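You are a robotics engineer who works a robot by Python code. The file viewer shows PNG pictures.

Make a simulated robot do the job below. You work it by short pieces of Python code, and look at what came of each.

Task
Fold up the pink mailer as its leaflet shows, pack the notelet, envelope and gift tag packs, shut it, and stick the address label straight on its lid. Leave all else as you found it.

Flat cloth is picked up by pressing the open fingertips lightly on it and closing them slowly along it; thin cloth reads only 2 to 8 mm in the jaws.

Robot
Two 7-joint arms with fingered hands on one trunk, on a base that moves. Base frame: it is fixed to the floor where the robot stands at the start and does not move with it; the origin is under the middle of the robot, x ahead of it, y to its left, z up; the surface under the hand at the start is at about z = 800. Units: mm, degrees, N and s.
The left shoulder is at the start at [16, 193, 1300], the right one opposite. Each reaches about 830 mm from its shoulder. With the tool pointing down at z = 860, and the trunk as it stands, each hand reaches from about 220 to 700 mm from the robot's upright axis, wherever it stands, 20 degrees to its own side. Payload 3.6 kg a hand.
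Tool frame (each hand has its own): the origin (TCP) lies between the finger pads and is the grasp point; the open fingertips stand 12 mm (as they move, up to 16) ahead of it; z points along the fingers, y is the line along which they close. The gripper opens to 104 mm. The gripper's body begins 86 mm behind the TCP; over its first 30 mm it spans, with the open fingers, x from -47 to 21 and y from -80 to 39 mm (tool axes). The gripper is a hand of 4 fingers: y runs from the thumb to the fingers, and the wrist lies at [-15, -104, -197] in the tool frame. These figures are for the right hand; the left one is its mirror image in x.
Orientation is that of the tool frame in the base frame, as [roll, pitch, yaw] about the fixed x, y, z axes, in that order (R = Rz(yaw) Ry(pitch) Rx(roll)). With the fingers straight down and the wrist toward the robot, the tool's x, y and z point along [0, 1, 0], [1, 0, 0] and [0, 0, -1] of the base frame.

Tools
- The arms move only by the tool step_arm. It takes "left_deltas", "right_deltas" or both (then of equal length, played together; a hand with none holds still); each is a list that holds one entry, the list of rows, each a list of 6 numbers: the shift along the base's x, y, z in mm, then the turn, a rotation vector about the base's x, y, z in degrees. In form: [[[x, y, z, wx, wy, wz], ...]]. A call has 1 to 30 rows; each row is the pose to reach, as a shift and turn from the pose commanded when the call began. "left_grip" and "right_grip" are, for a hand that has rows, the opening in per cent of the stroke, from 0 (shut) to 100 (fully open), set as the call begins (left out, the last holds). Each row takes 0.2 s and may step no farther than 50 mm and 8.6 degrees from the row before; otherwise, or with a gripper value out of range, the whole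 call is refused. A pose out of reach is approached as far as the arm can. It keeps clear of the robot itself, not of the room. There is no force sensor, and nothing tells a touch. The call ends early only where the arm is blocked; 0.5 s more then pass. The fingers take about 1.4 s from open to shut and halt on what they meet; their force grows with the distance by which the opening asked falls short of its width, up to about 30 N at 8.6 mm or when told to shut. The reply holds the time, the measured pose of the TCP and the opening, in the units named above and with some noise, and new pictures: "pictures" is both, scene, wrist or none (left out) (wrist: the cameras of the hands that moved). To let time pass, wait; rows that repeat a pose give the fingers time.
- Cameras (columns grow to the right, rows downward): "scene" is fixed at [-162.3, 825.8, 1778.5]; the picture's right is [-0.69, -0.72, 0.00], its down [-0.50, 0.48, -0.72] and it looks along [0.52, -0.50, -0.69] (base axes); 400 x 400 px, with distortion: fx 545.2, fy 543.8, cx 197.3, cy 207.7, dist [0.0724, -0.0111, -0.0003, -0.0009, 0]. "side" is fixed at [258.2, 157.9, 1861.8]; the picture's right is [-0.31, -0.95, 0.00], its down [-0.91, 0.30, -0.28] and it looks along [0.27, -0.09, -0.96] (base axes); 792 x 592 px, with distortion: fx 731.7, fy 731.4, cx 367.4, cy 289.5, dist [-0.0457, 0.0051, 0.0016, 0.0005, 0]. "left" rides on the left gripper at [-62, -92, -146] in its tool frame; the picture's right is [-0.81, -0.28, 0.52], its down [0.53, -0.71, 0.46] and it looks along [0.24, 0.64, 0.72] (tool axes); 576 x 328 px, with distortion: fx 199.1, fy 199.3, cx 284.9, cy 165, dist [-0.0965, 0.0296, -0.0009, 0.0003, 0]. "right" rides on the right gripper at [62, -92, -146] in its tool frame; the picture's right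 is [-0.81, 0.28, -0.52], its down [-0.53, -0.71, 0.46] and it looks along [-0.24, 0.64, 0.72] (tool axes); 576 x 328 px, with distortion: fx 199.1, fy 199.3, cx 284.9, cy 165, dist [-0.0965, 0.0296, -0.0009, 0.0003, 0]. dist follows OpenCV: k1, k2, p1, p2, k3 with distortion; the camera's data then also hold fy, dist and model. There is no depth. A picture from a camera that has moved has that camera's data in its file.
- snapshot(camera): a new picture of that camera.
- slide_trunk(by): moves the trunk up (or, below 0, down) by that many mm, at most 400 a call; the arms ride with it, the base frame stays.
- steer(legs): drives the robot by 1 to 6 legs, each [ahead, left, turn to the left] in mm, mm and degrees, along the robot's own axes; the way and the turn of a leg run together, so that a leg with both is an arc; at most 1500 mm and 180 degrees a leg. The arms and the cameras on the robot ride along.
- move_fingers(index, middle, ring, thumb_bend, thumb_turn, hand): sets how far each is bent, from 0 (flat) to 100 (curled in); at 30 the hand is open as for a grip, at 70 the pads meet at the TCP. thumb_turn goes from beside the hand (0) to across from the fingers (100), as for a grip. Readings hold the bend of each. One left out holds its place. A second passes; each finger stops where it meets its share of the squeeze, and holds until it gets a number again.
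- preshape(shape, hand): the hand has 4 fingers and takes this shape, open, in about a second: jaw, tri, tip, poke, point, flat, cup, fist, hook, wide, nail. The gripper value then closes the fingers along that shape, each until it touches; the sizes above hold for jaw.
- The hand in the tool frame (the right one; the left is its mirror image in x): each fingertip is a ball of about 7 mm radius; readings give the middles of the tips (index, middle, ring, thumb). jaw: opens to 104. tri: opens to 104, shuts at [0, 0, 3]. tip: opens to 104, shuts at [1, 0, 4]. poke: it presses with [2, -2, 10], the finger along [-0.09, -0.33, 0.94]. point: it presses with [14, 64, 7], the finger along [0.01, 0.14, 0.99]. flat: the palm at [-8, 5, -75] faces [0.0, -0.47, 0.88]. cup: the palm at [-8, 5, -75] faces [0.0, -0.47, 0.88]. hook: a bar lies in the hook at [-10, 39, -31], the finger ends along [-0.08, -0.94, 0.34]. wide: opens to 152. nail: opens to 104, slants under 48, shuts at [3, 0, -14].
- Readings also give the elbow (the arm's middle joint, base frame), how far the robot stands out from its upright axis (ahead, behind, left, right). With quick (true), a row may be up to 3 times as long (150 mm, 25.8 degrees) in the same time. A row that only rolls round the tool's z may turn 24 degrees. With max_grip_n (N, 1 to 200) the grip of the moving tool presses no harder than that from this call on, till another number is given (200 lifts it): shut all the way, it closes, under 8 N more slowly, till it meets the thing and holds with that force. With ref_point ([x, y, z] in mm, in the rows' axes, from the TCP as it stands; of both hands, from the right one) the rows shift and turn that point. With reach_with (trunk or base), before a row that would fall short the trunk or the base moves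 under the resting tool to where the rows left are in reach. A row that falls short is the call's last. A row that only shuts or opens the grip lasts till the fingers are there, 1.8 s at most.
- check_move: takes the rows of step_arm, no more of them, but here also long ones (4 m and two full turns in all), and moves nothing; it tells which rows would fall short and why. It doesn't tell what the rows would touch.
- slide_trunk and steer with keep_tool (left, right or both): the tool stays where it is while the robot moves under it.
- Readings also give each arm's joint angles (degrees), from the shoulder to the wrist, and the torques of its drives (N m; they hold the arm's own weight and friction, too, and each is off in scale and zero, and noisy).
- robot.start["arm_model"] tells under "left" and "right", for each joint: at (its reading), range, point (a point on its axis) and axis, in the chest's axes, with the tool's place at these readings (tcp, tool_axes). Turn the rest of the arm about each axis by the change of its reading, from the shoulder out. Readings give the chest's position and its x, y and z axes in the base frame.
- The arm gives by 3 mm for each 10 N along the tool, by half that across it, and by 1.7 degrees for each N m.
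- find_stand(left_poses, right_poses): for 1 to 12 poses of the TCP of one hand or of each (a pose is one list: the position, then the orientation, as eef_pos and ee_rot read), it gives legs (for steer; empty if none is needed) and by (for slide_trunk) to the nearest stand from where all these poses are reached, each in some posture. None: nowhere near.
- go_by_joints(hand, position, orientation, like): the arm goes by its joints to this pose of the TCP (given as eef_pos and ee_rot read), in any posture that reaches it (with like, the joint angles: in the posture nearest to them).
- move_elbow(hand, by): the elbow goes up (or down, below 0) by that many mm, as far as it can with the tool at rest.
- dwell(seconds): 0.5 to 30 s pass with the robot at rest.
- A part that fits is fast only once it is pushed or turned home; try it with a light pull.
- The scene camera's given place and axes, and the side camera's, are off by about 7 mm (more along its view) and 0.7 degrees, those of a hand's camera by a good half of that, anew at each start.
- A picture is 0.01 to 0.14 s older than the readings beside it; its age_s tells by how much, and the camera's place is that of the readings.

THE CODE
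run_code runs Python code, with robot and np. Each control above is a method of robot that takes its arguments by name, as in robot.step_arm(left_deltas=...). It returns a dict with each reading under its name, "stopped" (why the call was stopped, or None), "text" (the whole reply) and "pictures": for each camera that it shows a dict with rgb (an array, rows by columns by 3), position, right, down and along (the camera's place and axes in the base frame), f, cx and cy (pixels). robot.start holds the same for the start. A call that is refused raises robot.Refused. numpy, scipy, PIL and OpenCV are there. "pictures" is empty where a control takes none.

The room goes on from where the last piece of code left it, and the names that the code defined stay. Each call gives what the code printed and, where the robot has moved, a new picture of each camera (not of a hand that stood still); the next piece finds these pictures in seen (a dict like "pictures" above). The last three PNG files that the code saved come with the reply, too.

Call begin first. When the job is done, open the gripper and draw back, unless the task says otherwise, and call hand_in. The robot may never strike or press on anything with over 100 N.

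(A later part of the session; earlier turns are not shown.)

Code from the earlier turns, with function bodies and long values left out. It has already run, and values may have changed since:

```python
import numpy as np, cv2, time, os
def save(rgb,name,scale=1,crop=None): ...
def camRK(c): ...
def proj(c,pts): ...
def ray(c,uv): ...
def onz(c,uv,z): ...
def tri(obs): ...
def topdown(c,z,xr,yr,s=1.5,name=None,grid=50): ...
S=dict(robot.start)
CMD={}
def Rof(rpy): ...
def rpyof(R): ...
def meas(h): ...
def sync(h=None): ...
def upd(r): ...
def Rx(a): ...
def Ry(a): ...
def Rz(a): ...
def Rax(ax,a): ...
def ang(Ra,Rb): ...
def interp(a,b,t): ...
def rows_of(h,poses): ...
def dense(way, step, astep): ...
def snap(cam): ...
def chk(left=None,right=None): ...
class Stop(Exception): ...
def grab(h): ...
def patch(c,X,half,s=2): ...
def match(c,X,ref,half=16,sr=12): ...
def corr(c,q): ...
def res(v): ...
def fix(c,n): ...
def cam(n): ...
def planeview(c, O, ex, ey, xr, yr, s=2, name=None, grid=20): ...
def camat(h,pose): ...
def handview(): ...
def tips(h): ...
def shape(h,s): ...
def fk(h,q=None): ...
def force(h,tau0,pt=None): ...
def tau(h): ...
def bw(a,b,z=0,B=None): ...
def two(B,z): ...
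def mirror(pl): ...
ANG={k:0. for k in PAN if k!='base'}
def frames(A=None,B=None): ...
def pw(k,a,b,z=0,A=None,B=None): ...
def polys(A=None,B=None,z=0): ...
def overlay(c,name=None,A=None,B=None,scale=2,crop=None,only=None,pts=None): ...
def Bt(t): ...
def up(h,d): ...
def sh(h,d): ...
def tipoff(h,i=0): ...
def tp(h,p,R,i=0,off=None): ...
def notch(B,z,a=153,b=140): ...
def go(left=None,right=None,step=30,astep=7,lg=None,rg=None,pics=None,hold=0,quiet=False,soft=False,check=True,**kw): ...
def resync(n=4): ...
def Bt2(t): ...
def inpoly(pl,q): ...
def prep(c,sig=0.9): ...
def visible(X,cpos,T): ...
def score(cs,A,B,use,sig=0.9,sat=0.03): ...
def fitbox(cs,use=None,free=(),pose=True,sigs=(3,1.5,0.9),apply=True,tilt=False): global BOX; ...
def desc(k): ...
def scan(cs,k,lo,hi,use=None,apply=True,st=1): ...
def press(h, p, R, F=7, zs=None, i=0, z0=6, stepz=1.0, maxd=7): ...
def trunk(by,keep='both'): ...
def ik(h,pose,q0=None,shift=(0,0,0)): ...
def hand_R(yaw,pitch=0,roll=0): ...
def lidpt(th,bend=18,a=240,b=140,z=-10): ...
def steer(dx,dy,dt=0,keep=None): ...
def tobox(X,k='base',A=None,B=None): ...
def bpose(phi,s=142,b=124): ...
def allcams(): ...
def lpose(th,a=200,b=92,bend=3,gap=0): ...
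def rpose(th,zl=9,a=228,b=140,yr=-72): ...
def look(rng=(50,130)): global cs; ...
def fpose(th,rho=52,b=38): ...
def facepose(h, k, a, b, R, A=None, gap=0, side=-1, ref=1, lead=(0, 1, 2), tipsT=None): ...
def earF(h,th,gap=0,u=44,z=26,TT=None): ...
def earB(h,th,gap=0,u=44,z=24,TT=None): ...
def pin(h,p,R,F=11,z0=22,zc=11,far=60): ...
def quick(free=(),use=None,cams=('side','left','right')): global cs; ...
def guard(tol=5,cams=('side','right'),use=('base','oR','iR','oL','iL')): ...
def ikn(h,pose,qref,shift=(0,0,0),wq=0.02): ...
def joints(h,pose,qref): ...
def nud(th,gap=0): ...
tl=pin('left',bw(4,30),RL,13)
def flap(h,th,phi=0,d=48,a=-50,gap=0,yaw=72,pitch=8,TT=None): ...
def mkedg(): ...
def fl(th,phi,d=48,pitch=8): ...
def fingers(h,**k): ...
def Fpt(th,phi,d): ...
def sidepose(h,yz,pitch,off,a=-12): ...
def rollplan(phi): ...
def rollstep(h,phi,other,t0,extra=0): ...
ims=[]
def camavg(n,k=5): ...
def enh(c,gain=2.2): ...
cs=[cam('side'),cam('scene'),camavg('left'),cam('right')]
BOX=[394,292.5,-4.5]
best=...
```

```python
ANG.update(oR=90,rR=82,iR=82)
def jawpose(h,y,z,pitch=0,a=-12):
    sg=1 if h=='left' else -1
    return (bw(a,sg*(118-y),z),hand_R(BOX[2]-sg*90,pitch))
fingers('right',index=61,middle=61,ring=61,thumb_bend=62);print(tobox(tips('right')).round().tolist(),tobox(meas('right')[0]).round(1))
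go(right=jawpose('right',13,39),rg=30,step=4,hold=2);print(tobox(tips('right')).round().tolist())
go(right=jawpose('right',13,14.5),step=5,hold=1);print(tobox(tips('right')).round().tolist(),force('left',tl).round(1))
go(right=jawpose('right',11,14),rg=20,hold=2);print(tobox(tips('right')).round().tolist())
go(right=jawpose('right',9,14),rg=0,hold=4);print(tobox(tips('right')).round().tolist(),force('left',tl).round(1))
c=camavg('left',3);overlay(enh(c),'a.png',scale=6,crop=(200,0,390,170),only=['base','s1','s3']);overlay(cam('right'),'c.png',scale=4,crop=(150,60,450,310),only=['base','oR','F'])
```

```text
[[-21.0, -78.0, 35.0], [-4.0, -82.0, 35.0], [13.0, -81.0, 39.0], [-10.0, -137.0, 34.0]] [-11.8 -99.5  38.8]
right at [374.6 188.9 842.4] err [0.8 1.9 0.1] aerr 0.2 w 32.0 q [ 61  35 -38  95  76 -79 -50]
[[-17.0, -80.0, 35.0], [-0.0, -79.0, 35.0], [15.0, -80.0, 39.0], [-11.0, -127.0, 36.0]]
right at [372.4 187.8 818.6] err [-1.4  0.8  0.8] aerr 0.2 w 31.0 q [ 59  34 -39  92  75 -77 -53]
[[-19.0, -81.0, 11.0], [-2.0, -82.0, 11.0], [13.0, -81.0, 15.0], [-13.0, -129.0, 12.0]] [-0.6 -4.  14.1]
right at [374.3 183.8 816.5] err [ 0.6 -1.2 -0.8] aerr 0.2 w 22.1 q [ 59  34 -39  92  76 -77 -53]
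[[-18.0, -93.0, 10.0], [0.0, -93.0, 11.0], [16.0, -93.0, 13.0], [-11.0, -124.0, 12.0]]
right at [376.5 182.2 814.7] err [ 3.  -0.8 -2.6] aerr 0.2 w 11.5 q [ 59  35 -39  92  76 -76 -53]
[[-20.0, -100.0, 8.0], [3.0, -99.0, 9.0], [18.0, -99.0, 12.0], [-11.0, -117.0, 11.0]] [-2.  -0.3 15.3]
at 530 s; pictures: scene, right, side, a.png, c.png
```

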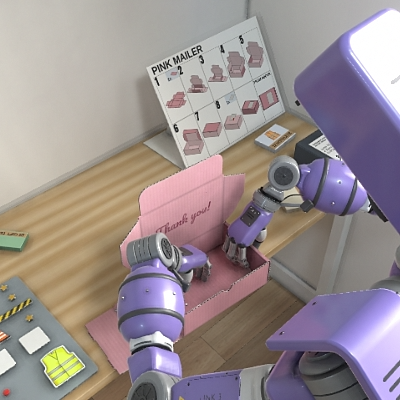

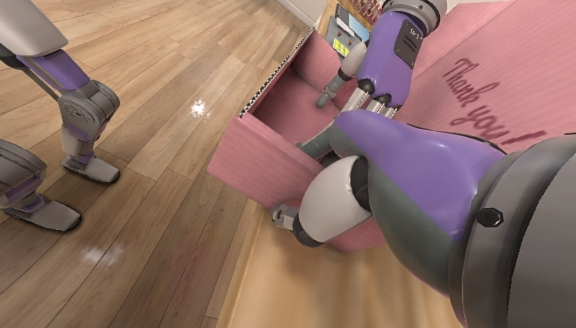

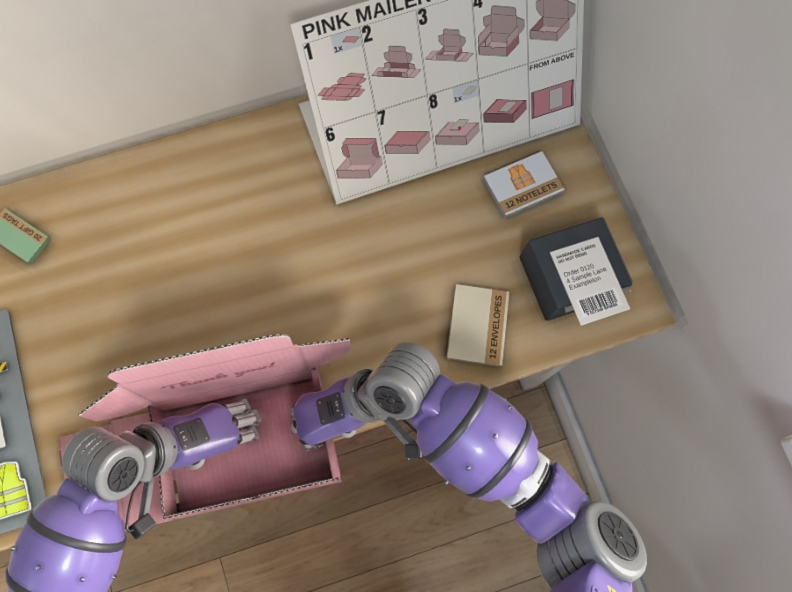

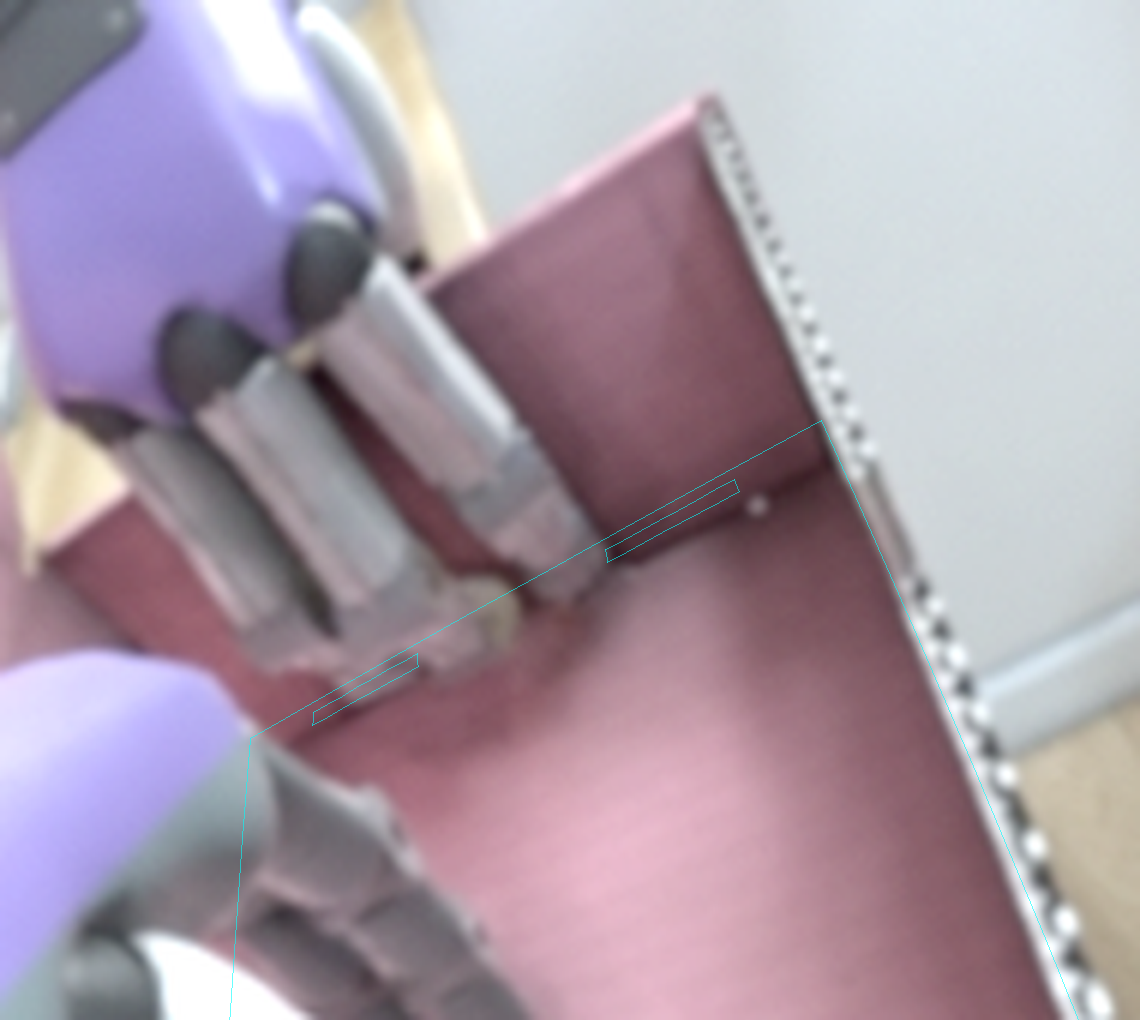

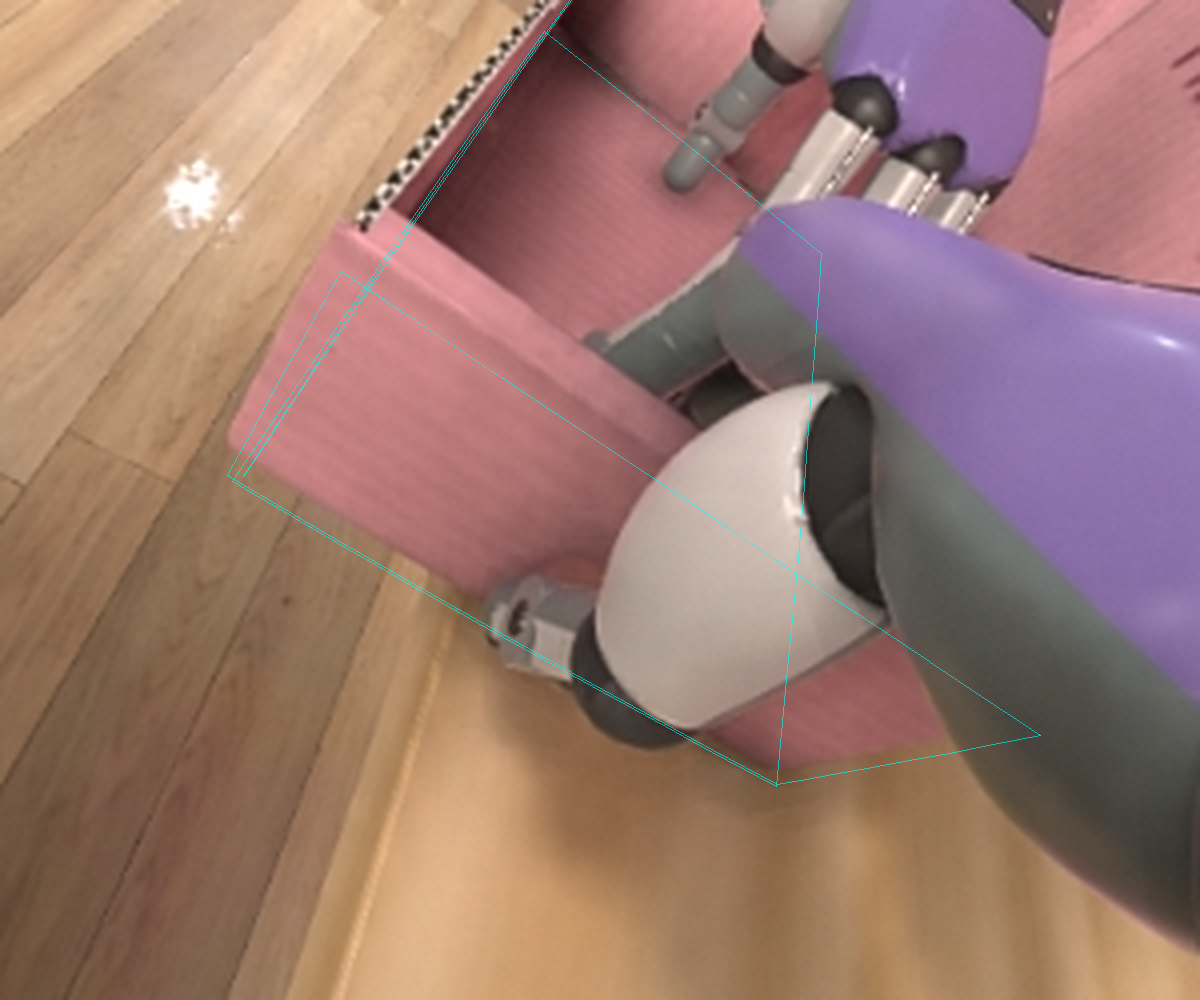

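```python
cs=[cam('side'),cam('scene'),camavg('left'),cam('right')]
BOX=[394,297,-4.5];ANG.update(oR=90,rR=90,iR=90)
fitbox(cs,use=['base','F','oL','iL','B','lid','T','wR','eFL','eBL','oR'],free=['B','F'],sigs=(2,1))
print(tobox(tips('right')).round(1),S['right_width'],S['right_bend'])
overlay(enh(cs[2]),'a.png',scale=6,crop=(200,0,390,170),only=['base','s1','s3','iR']);overlay(cs[0],'b.png',scale=7,crop=(240,350,380,500),only=[])
```

```text
fit [395.5 296.6  -5.1] {'B': 90.5, 'F': 90.2} score 1488
[[ -19.4 -106.3    7.8]
 [   3.4 -105.4    8.9]
 [  17.9 -104.9   12.3]
 [ -10.5 -123.4   11.1]] 11.5 [69.0, 69.0, 69.0, 65.0, 100.0]
at 530 s; pictures: a.png, b.png
```

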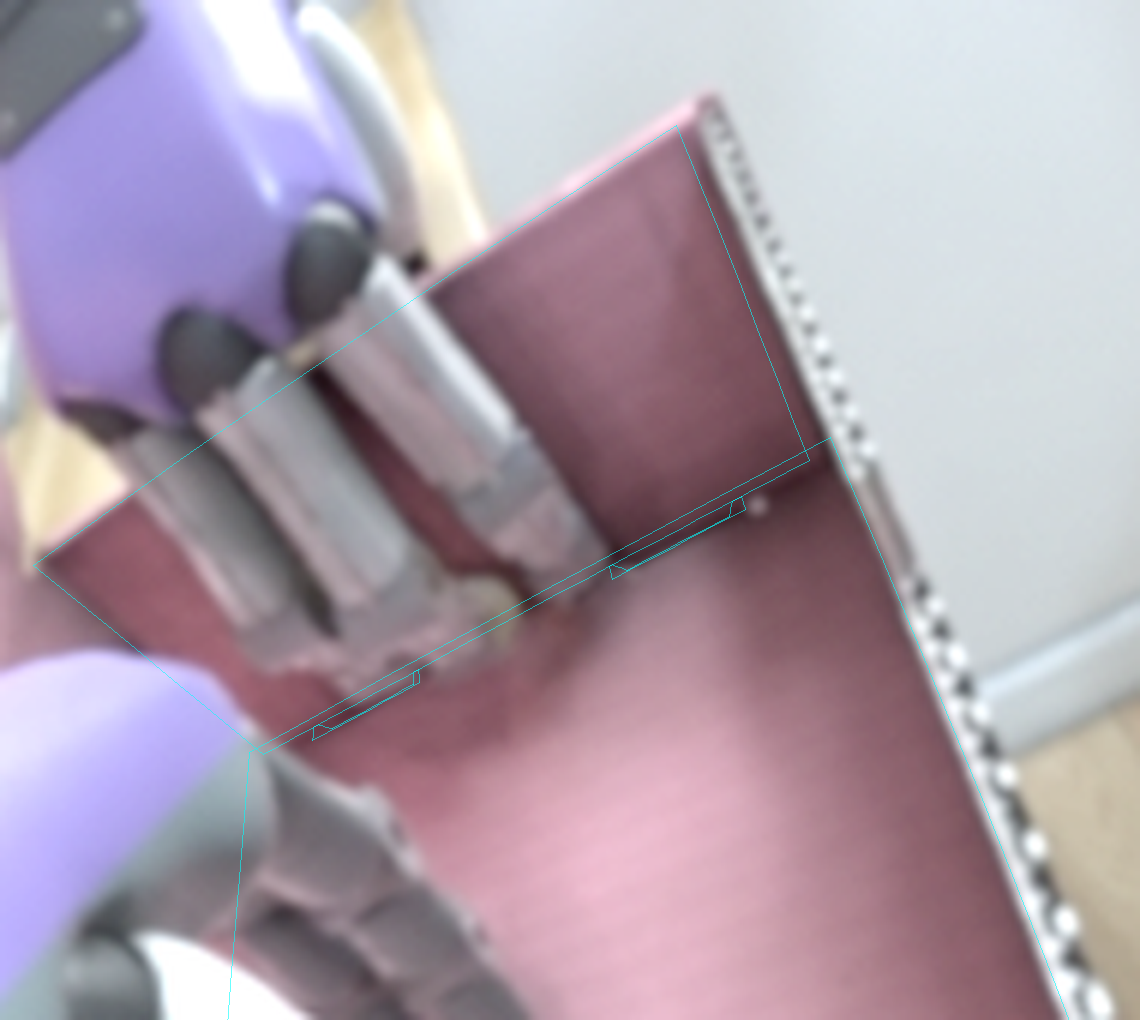

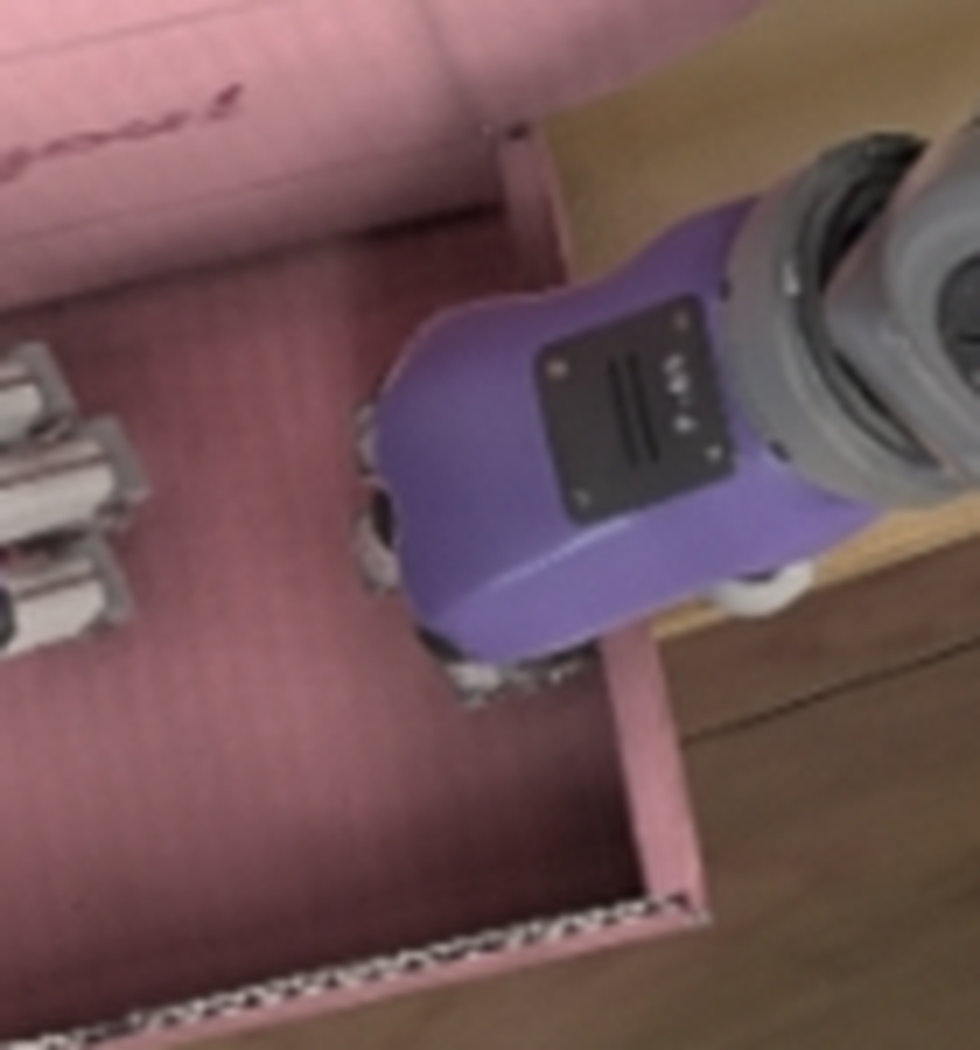

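```python
robot.dwell(seconds=1)
go(right=CMD['right'],rg=16,hold=3);c1=camavg('left',2)
go(right=CMD['right'],rg=45,hold=3);robot.dwell(seconds=1);c2=camavg('left',3)
go(right=up('right',85),step=15);robot.dwell(seconds=1);c3=camavg('left',3)
save(np.hstack([overlay(enh(c),None,scale=3.2,crop=(200,0,390,170),only=[]) for c in(c1,c2,c3)]),'a.png');overlay(cam('right'),'c.png',scale=4,crop=(120,100,420,328),only=[])
```

```text
right at [372.5 183.3 818.2] err [-1.   0.3  0.9] aerr 0.2 w 17.9 q [ 59  34 -39  92  76 -76 -53]
right at [372.5 183.5 818.3] err [-1.   0.5  1. ] aerr 0.2 w 46.5 q [ 59  34 -39  92  76 -76 -53]
right at [372.7 184.1 902.2] err [-0.8  1.1 -0.1] aerr 0.2 w 46.5 q [ 66  37 -36 100  80 -85 -44]
at 538 s; pictures: scene, right, side, a.png, c.png
```

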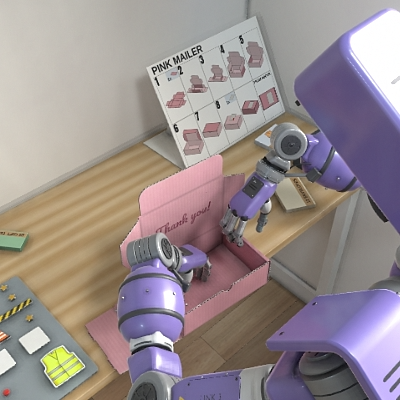

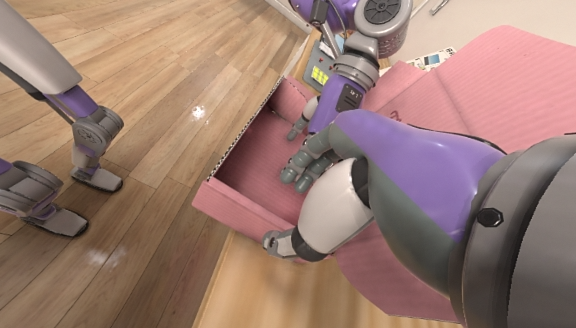

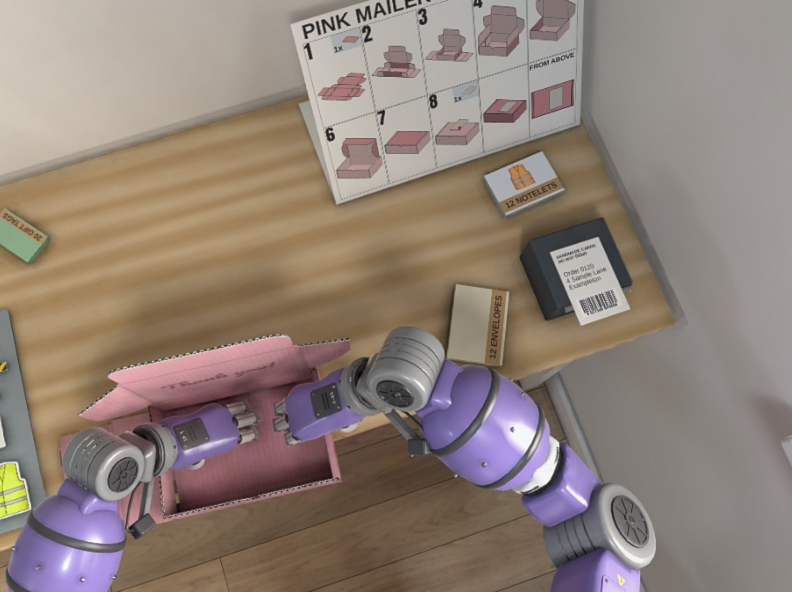

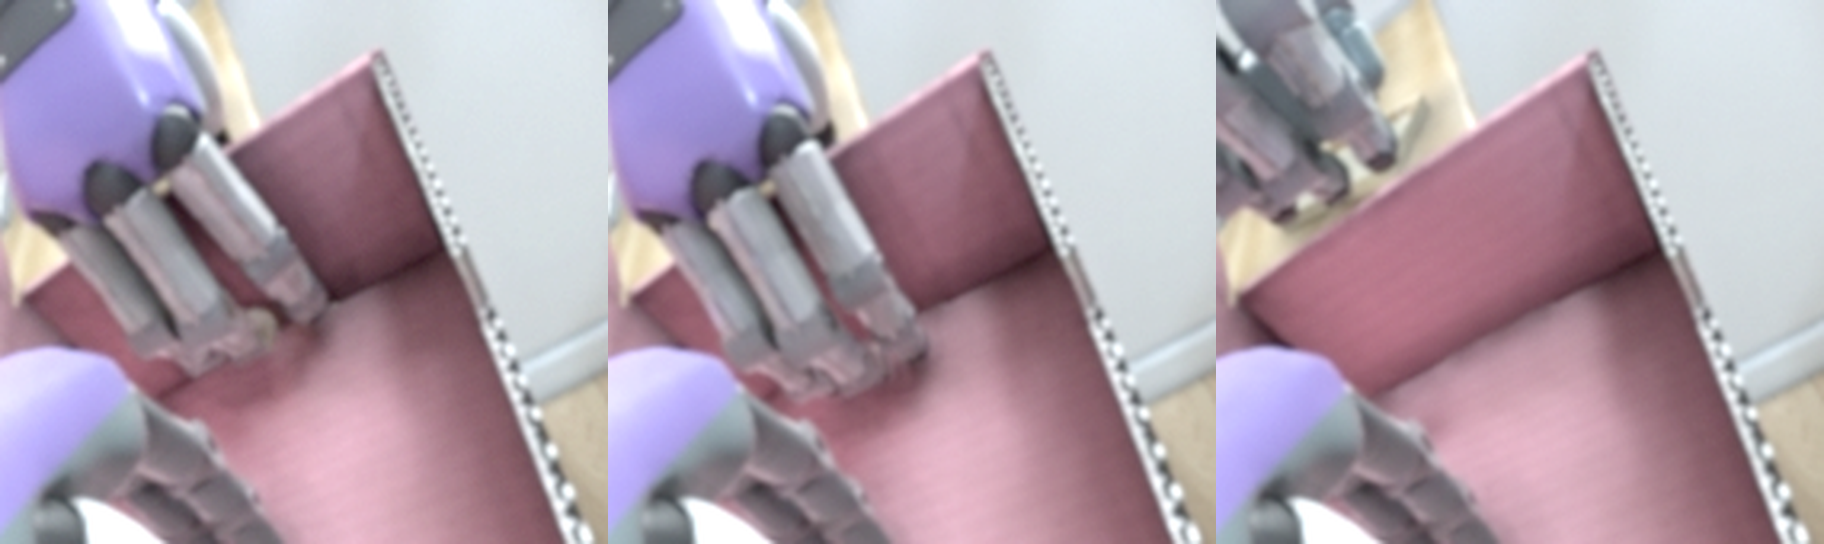

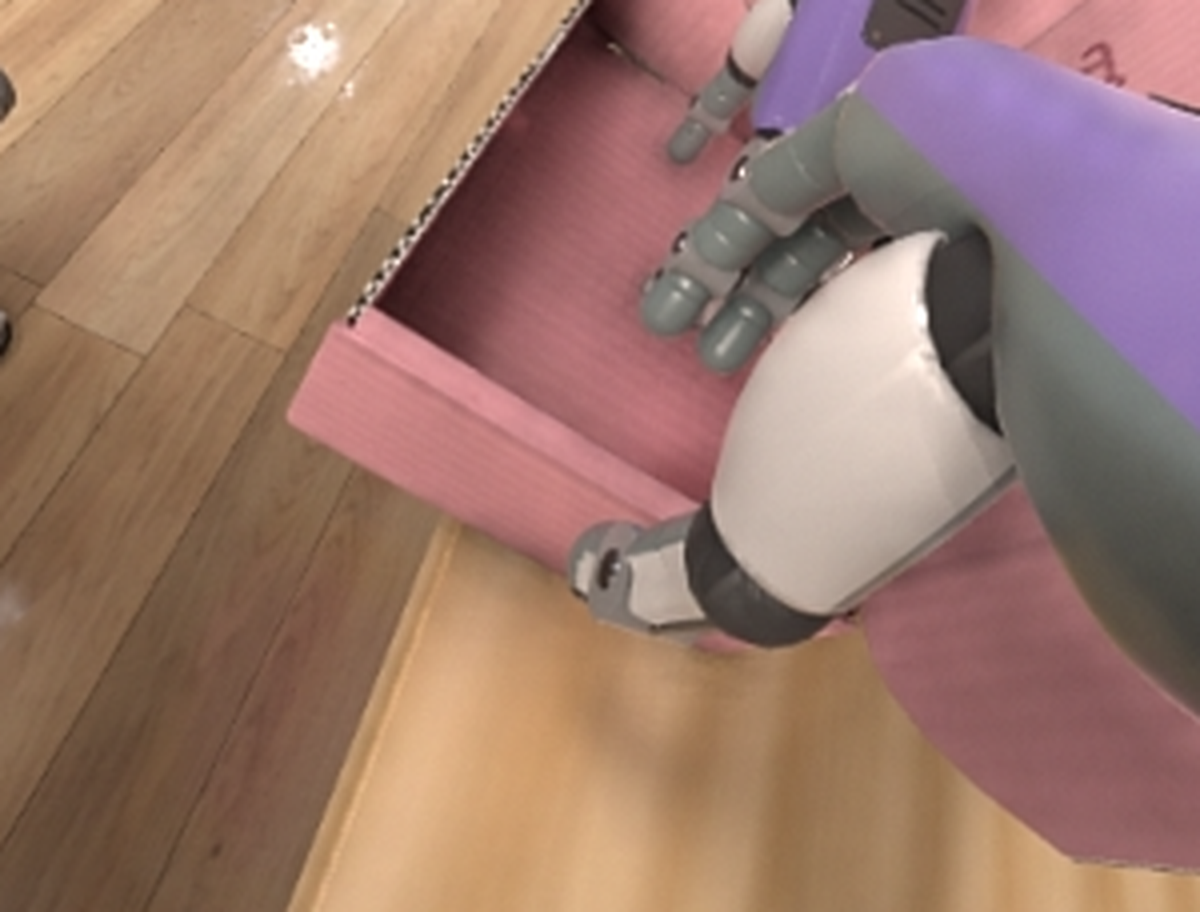

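```python
ANG.update(oR=90,rR=90,iR=90,eFR=90,eBR=90)
go(left=up('left',105),step=15)
go(left=(bw(-35,215,125),hand_R(-70)))
shape('left','flat');go(right=CMD['right'],rg=65,hold=2,quiet=True)
cs=allcams();fitbox(cs,use=['base','F','oL','iL','B','lid','T','wR','eFL','eBL','oR','rR','iR'],free=['B','F'],sigs=(1.5,1));scan(cs,'wL',0,40)
RR=hand_R(BOX[2]+76)
go(right=[(bw(0,-35,108),RR),(bw(4,-30,60),RR)])
tr=pin('right',bw(4,-30),RR,14)
TL=np.array(S['left_fingertips'])
def wingp(w,gap=0,yaw=-62): return facepose('left','wL',220,140,hand_R(BOX[2]+yaw,18),{'wL':w},gap,side=1,ref=1,tipsT=TL)
print(tobox(wingp(19)[0]+TL@wingp(19)[1].T,'wL').round(),tobox(wingp(-20)[0]+TL@wingp(-20)[1].T,'wL',{'wL':-20}).round())
```

```text
left at [400.3 330.8 910.8] err [0.9 0.2 1. ] aerr 0.2 w 66.6 q [ 73  27 -44  95  73 -81 -35]
left at [381.1 515.  928.7] err [1.5 1.2 0.4] aerr 0.2 w 66.6 q [ 62  51 -28 101  86 -81 -41]
fit [392.8 296.8  -5.3] {'B': 89.5, 'F': 91.2} score 2152
scan wL [(21.0, 111.9), (1.0, 46.9)]
right at [394.2 267.2 862.8] err [ 0.2  0.7 -0.5] aerr 0.4 w 65.8 q [ 65  26 -43  98  62 -75 -26]
pin right z 4.7 [-2.7 -0.6 13.8]
[[221. 149.  49.]
 [220. 141.  25.]
 [222. 152.   6.]
 [230. 190.  84.]] [[221. 130.  38.]
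 [220. 140.  15.]
 [222. 161.   7.]
 [230. 138.  91.]]
at 549 s; pictures: scene, right, left, side
```

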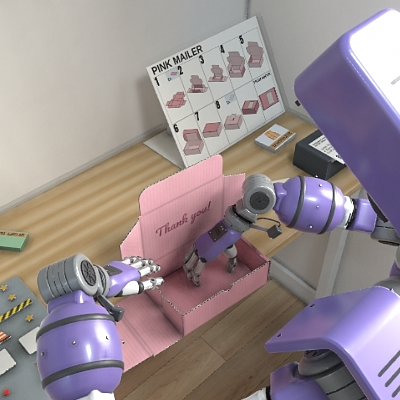

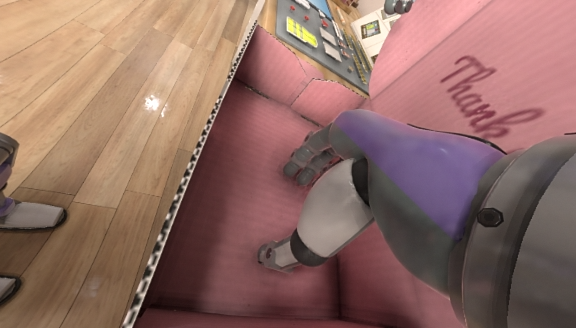

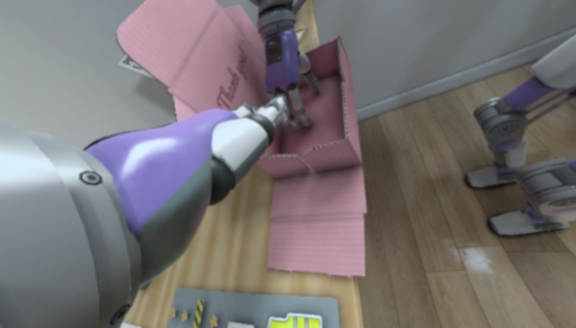

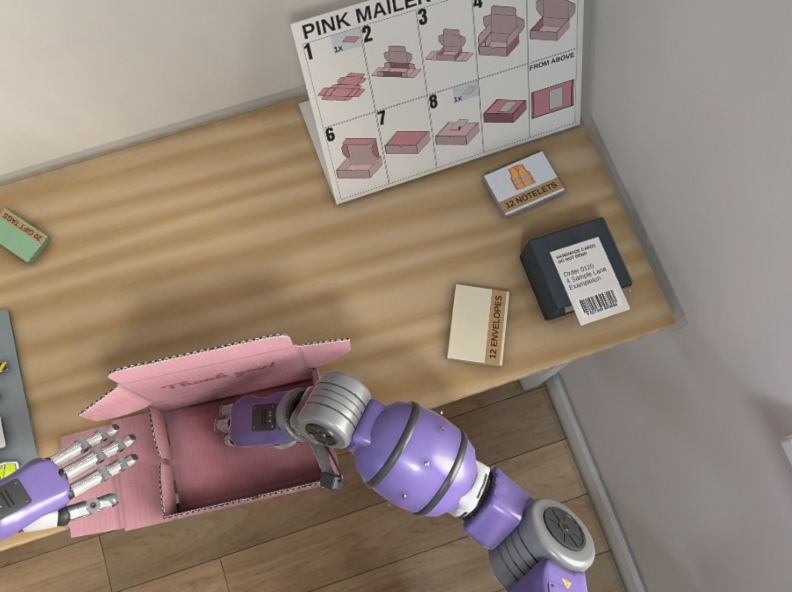

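```python
import inspect
cs=allcams()
overlay(cs[0],'a.png',scale=2,crop=(100,150,560,592))
overlay(cs[1],'b.png',scale=2.5)
overlay(cs[2],'c.png',scale=2)
print(meas('left')[0],meas('right')[0],force('right',tr))
```

```text
[378.1 513.2 929.9] [395.2 268.6 814.4] [-2.7465649  -0.57744151 13.77576083]
at 549 s; pictures: a.png, b.png, c.png
```

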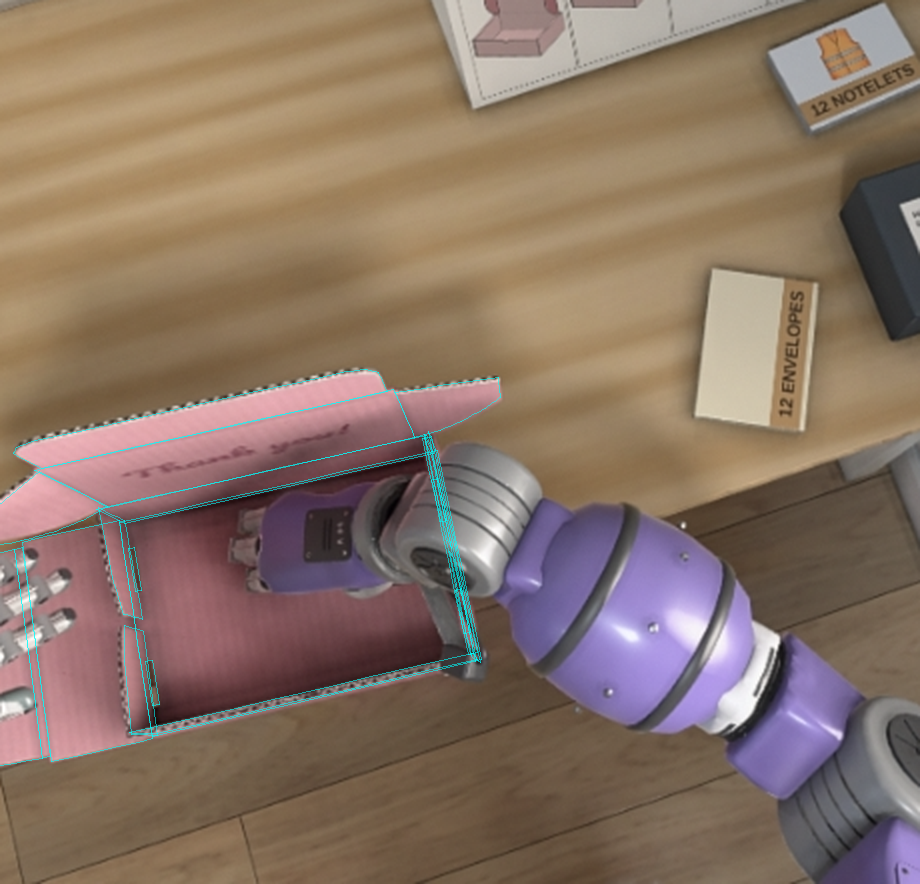

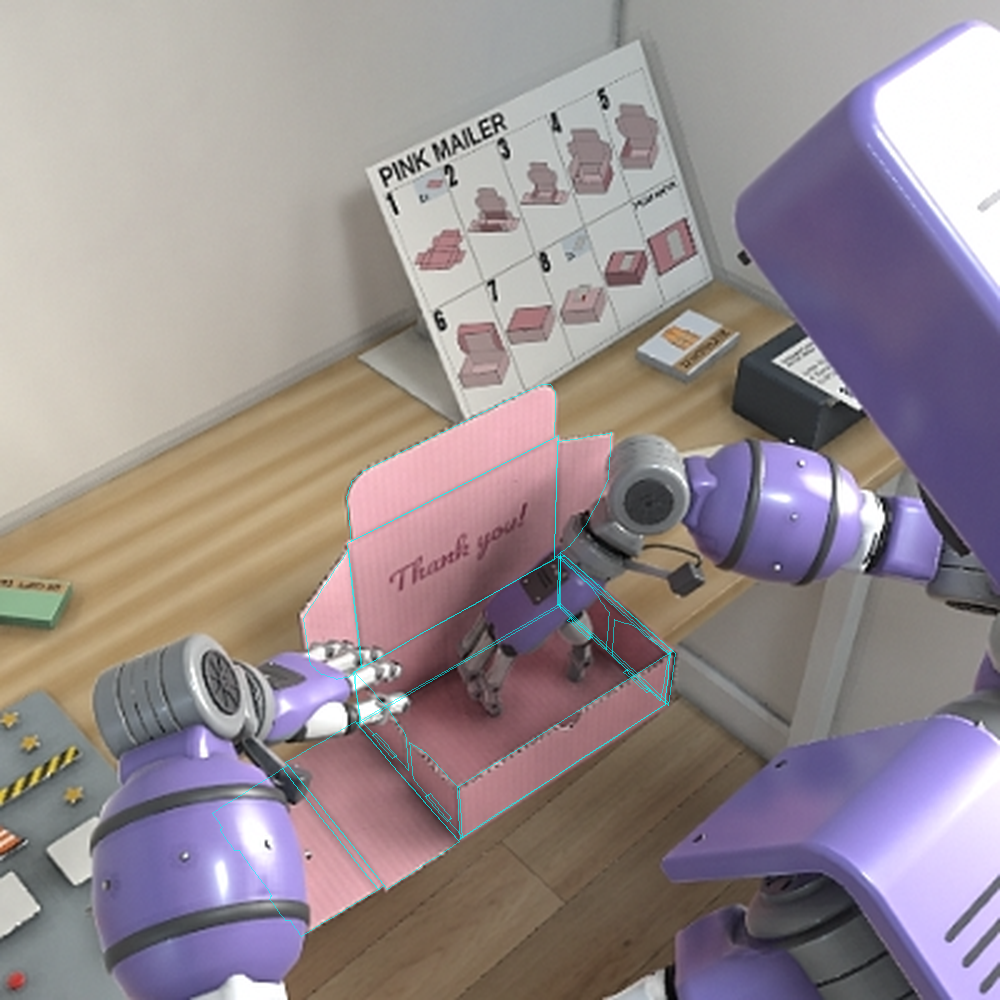

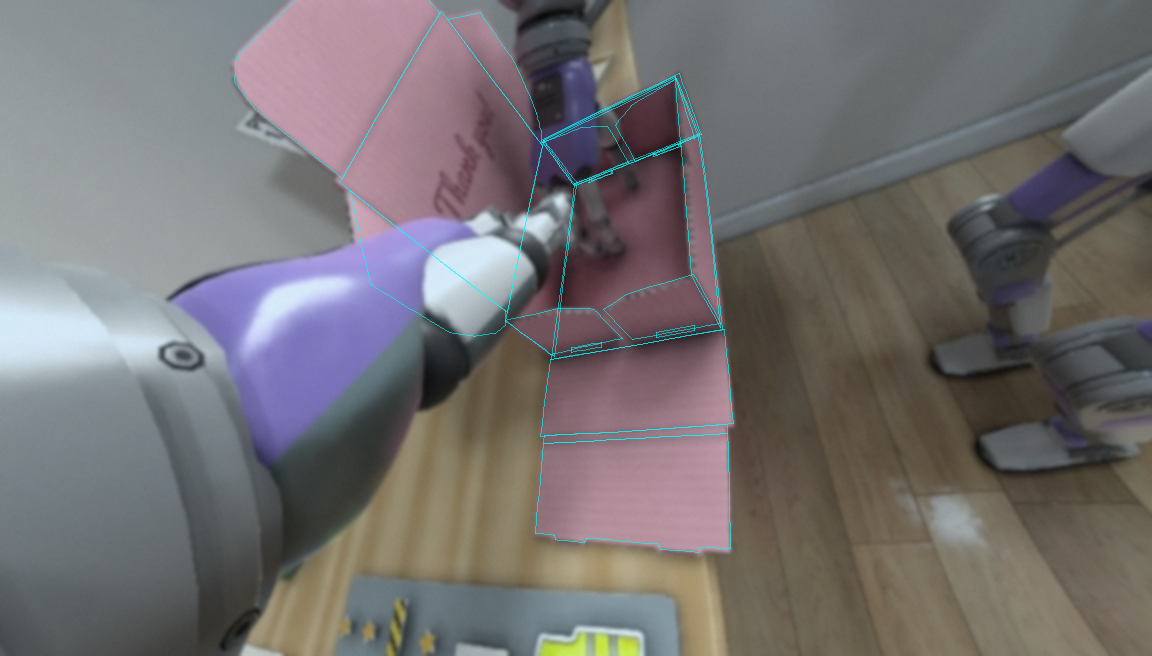

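```python
for w,g in [(21,15),(10,0),(0,0),(-10,0),(-20,0)]:
    p,R=wingp(w,g);print(w,g,p.round(),tobox(p+np.array(TL)@R.T).round().tolist())
print(tobox(tips('left')).round())
go(left=wingp(21,15),step=15)
go(left=[wingp(15),wingp(5),wingp(-5),wingp(-15)],step=5,astep=3,hold=2)
cs=allcams()
overlay(cs[0],'a.png',scale=2,crop=(0,250,400,592),A={'wL':-15})
overlay(cs[1],'b.png',scale=2.5,A={'wL':-15})
print(force('right',tr))
```

```text
21 15 [383. 499. 894.] [[0.0, 121.0, 144.0], [26.0, 122.0, 143.0], [40.0, 139.0, 144.0], [-46.0, 147.0, 153.0]]
10 0 [405. 510. 894.] [[21.0, 134.0, 144.0], [47.0, 135.0, 142.0], [61.0, 152.0, 144.0], [-25.0, 160.0, 153.0]]
0 0 [414. 514. 894.] [[29.0, 139.0, 144.0], [55.0, 140.0, 142.0], [69.0, 157.0, 144.0], [-17.0, 165.0, 153.0]]
-10 0 [423. 516. 894.] [[39.0, 142.0, 144.0], [64.0, 143.0, 142.0], [79.0, 160.0, 144.0], [-8.0, 167.0, 153.0]]
-20 0 [433. 515. 894.] [[48.0, 142.0, 144.0], [74.0, 143.0, 142.0], [88.0, 160.0, 144.0], [2.0, 168.0, 153.0]]
[[ -4. 122. 152.]
 [ 21. 123. 146.]
 [ 36. 139. 151.]
 [-47. 146. 174.]]
left at [383.7 499.7 895.6] err [0.7 0.6 1.3] aerr 0.2 w 95.7 q [ 46  50 -18  98  97 -66 -55]
left at [427.3 515.8 895.5] err [-0.6 -0.1  1.6] aerr 0.2 w 95.7 q [ 56  45 -21  84  97 -71 -61]
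[-0.74094359 -0.46282202 12.5179468 ]
at 554 s; pictures: scene, right, left, side, a.png, b.png
```

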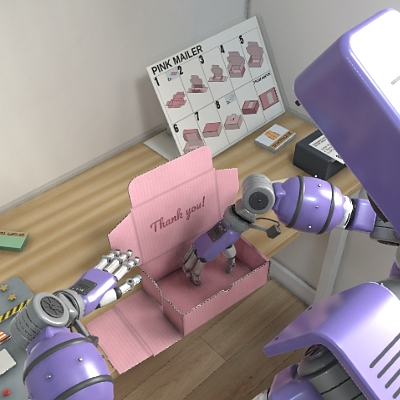

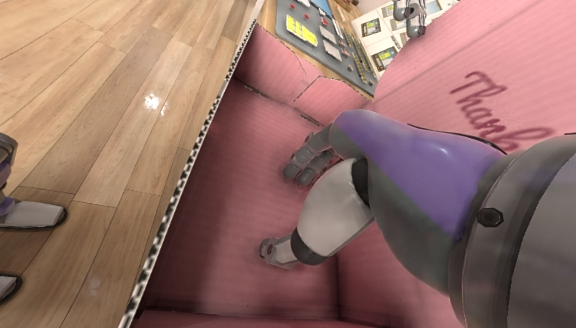

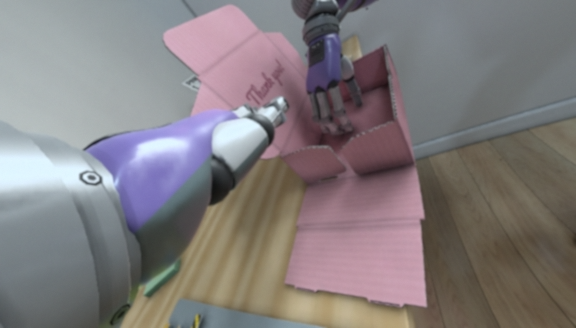

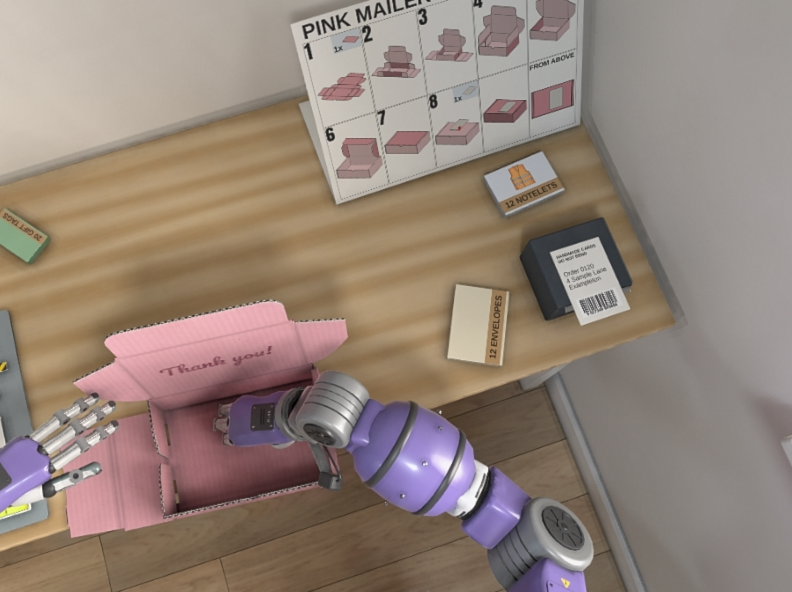

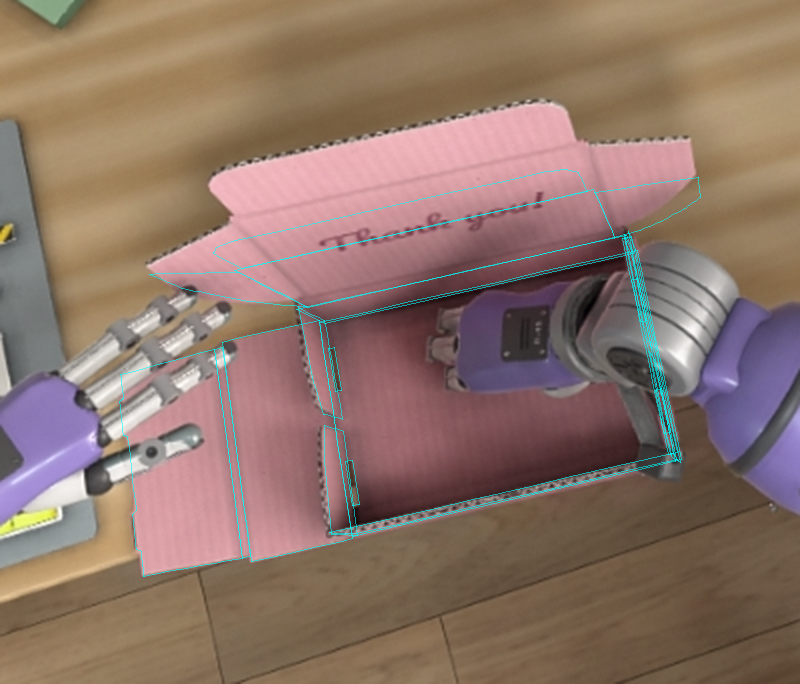

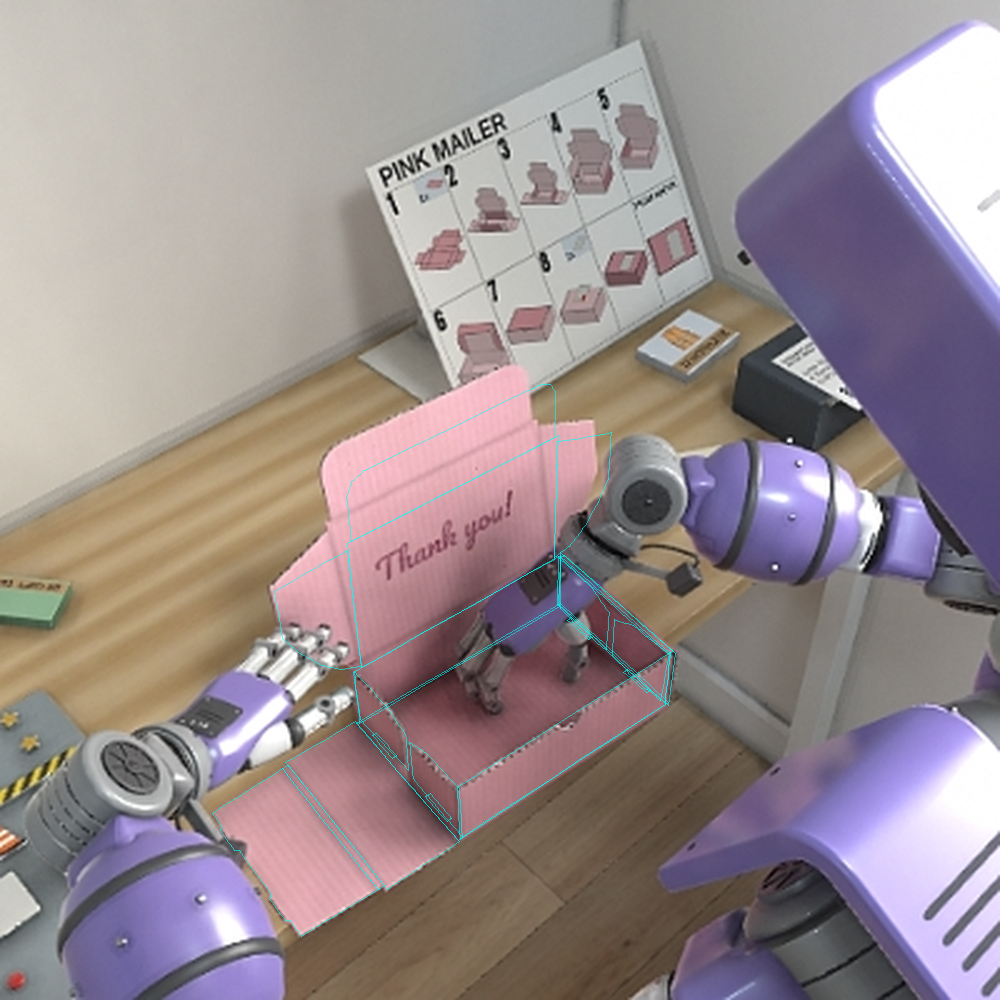

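```python
ANG['lid']=-10;ANG['wL']=10
fitbox(cs,use=['lid','T','wL','wR'],free=['lid','T','wL','wR'],pose=False)
p,R=CMD['left']
go(left=(p+Rz(BOX[2])@np.array([14,0,-2]),R),step=4,hold=3)
cs=allcams();fitbox(cs,use=['lid','T','wL','wR'],free=['lid','T','wL','wR'],pose=False)
go(left=wingp(25,15),step=8,hold=2)
cs=allcams();ANG['lid']=-4;ANG['wL']=12;fitbox(cs,use=['lid','T','wL','wR'],free=['lid','T','wL','wR'],pose=False)
overlay(cs[0],'a.png',scale=2,crop=(0,250,400,592))
overlay(cs[1],'b.png',scale=2.5)
print(force('right',tr))
```

```text
fit [392.8 296.8  -5.3] {'lid': -12.5, 'T': 6.3, 'wL': 2.6, 'wR': -0.8} score 511
left at [443.2 516.3 891.6] err [ 1.3  1.7 -0.3] aerr 0.1 w 95.7 q [ 59  43 -22  80  96 -72 -62]
fit [392.8 296.8  -5.3] {'lid': -11.2, 'T': 1.9, 'wL': -14.8, 'wR': -2.4} score 508
left at [397.6 495.9 904.5] err [0.7 1.8 1.4] aerr 0.1 w 95.7 q [ 50  49 -21  96  96 -66 -54]
fit [392.8 296.8  -5.3] {'lid': -9.6, 'T': 6.2, 'wL': -4.4, 'wR': -0.2} score 463
[-1.06228634 -0.68471119 13.23142763]
at 557 s; pictures: scene, left, side, a.png, b.png
```

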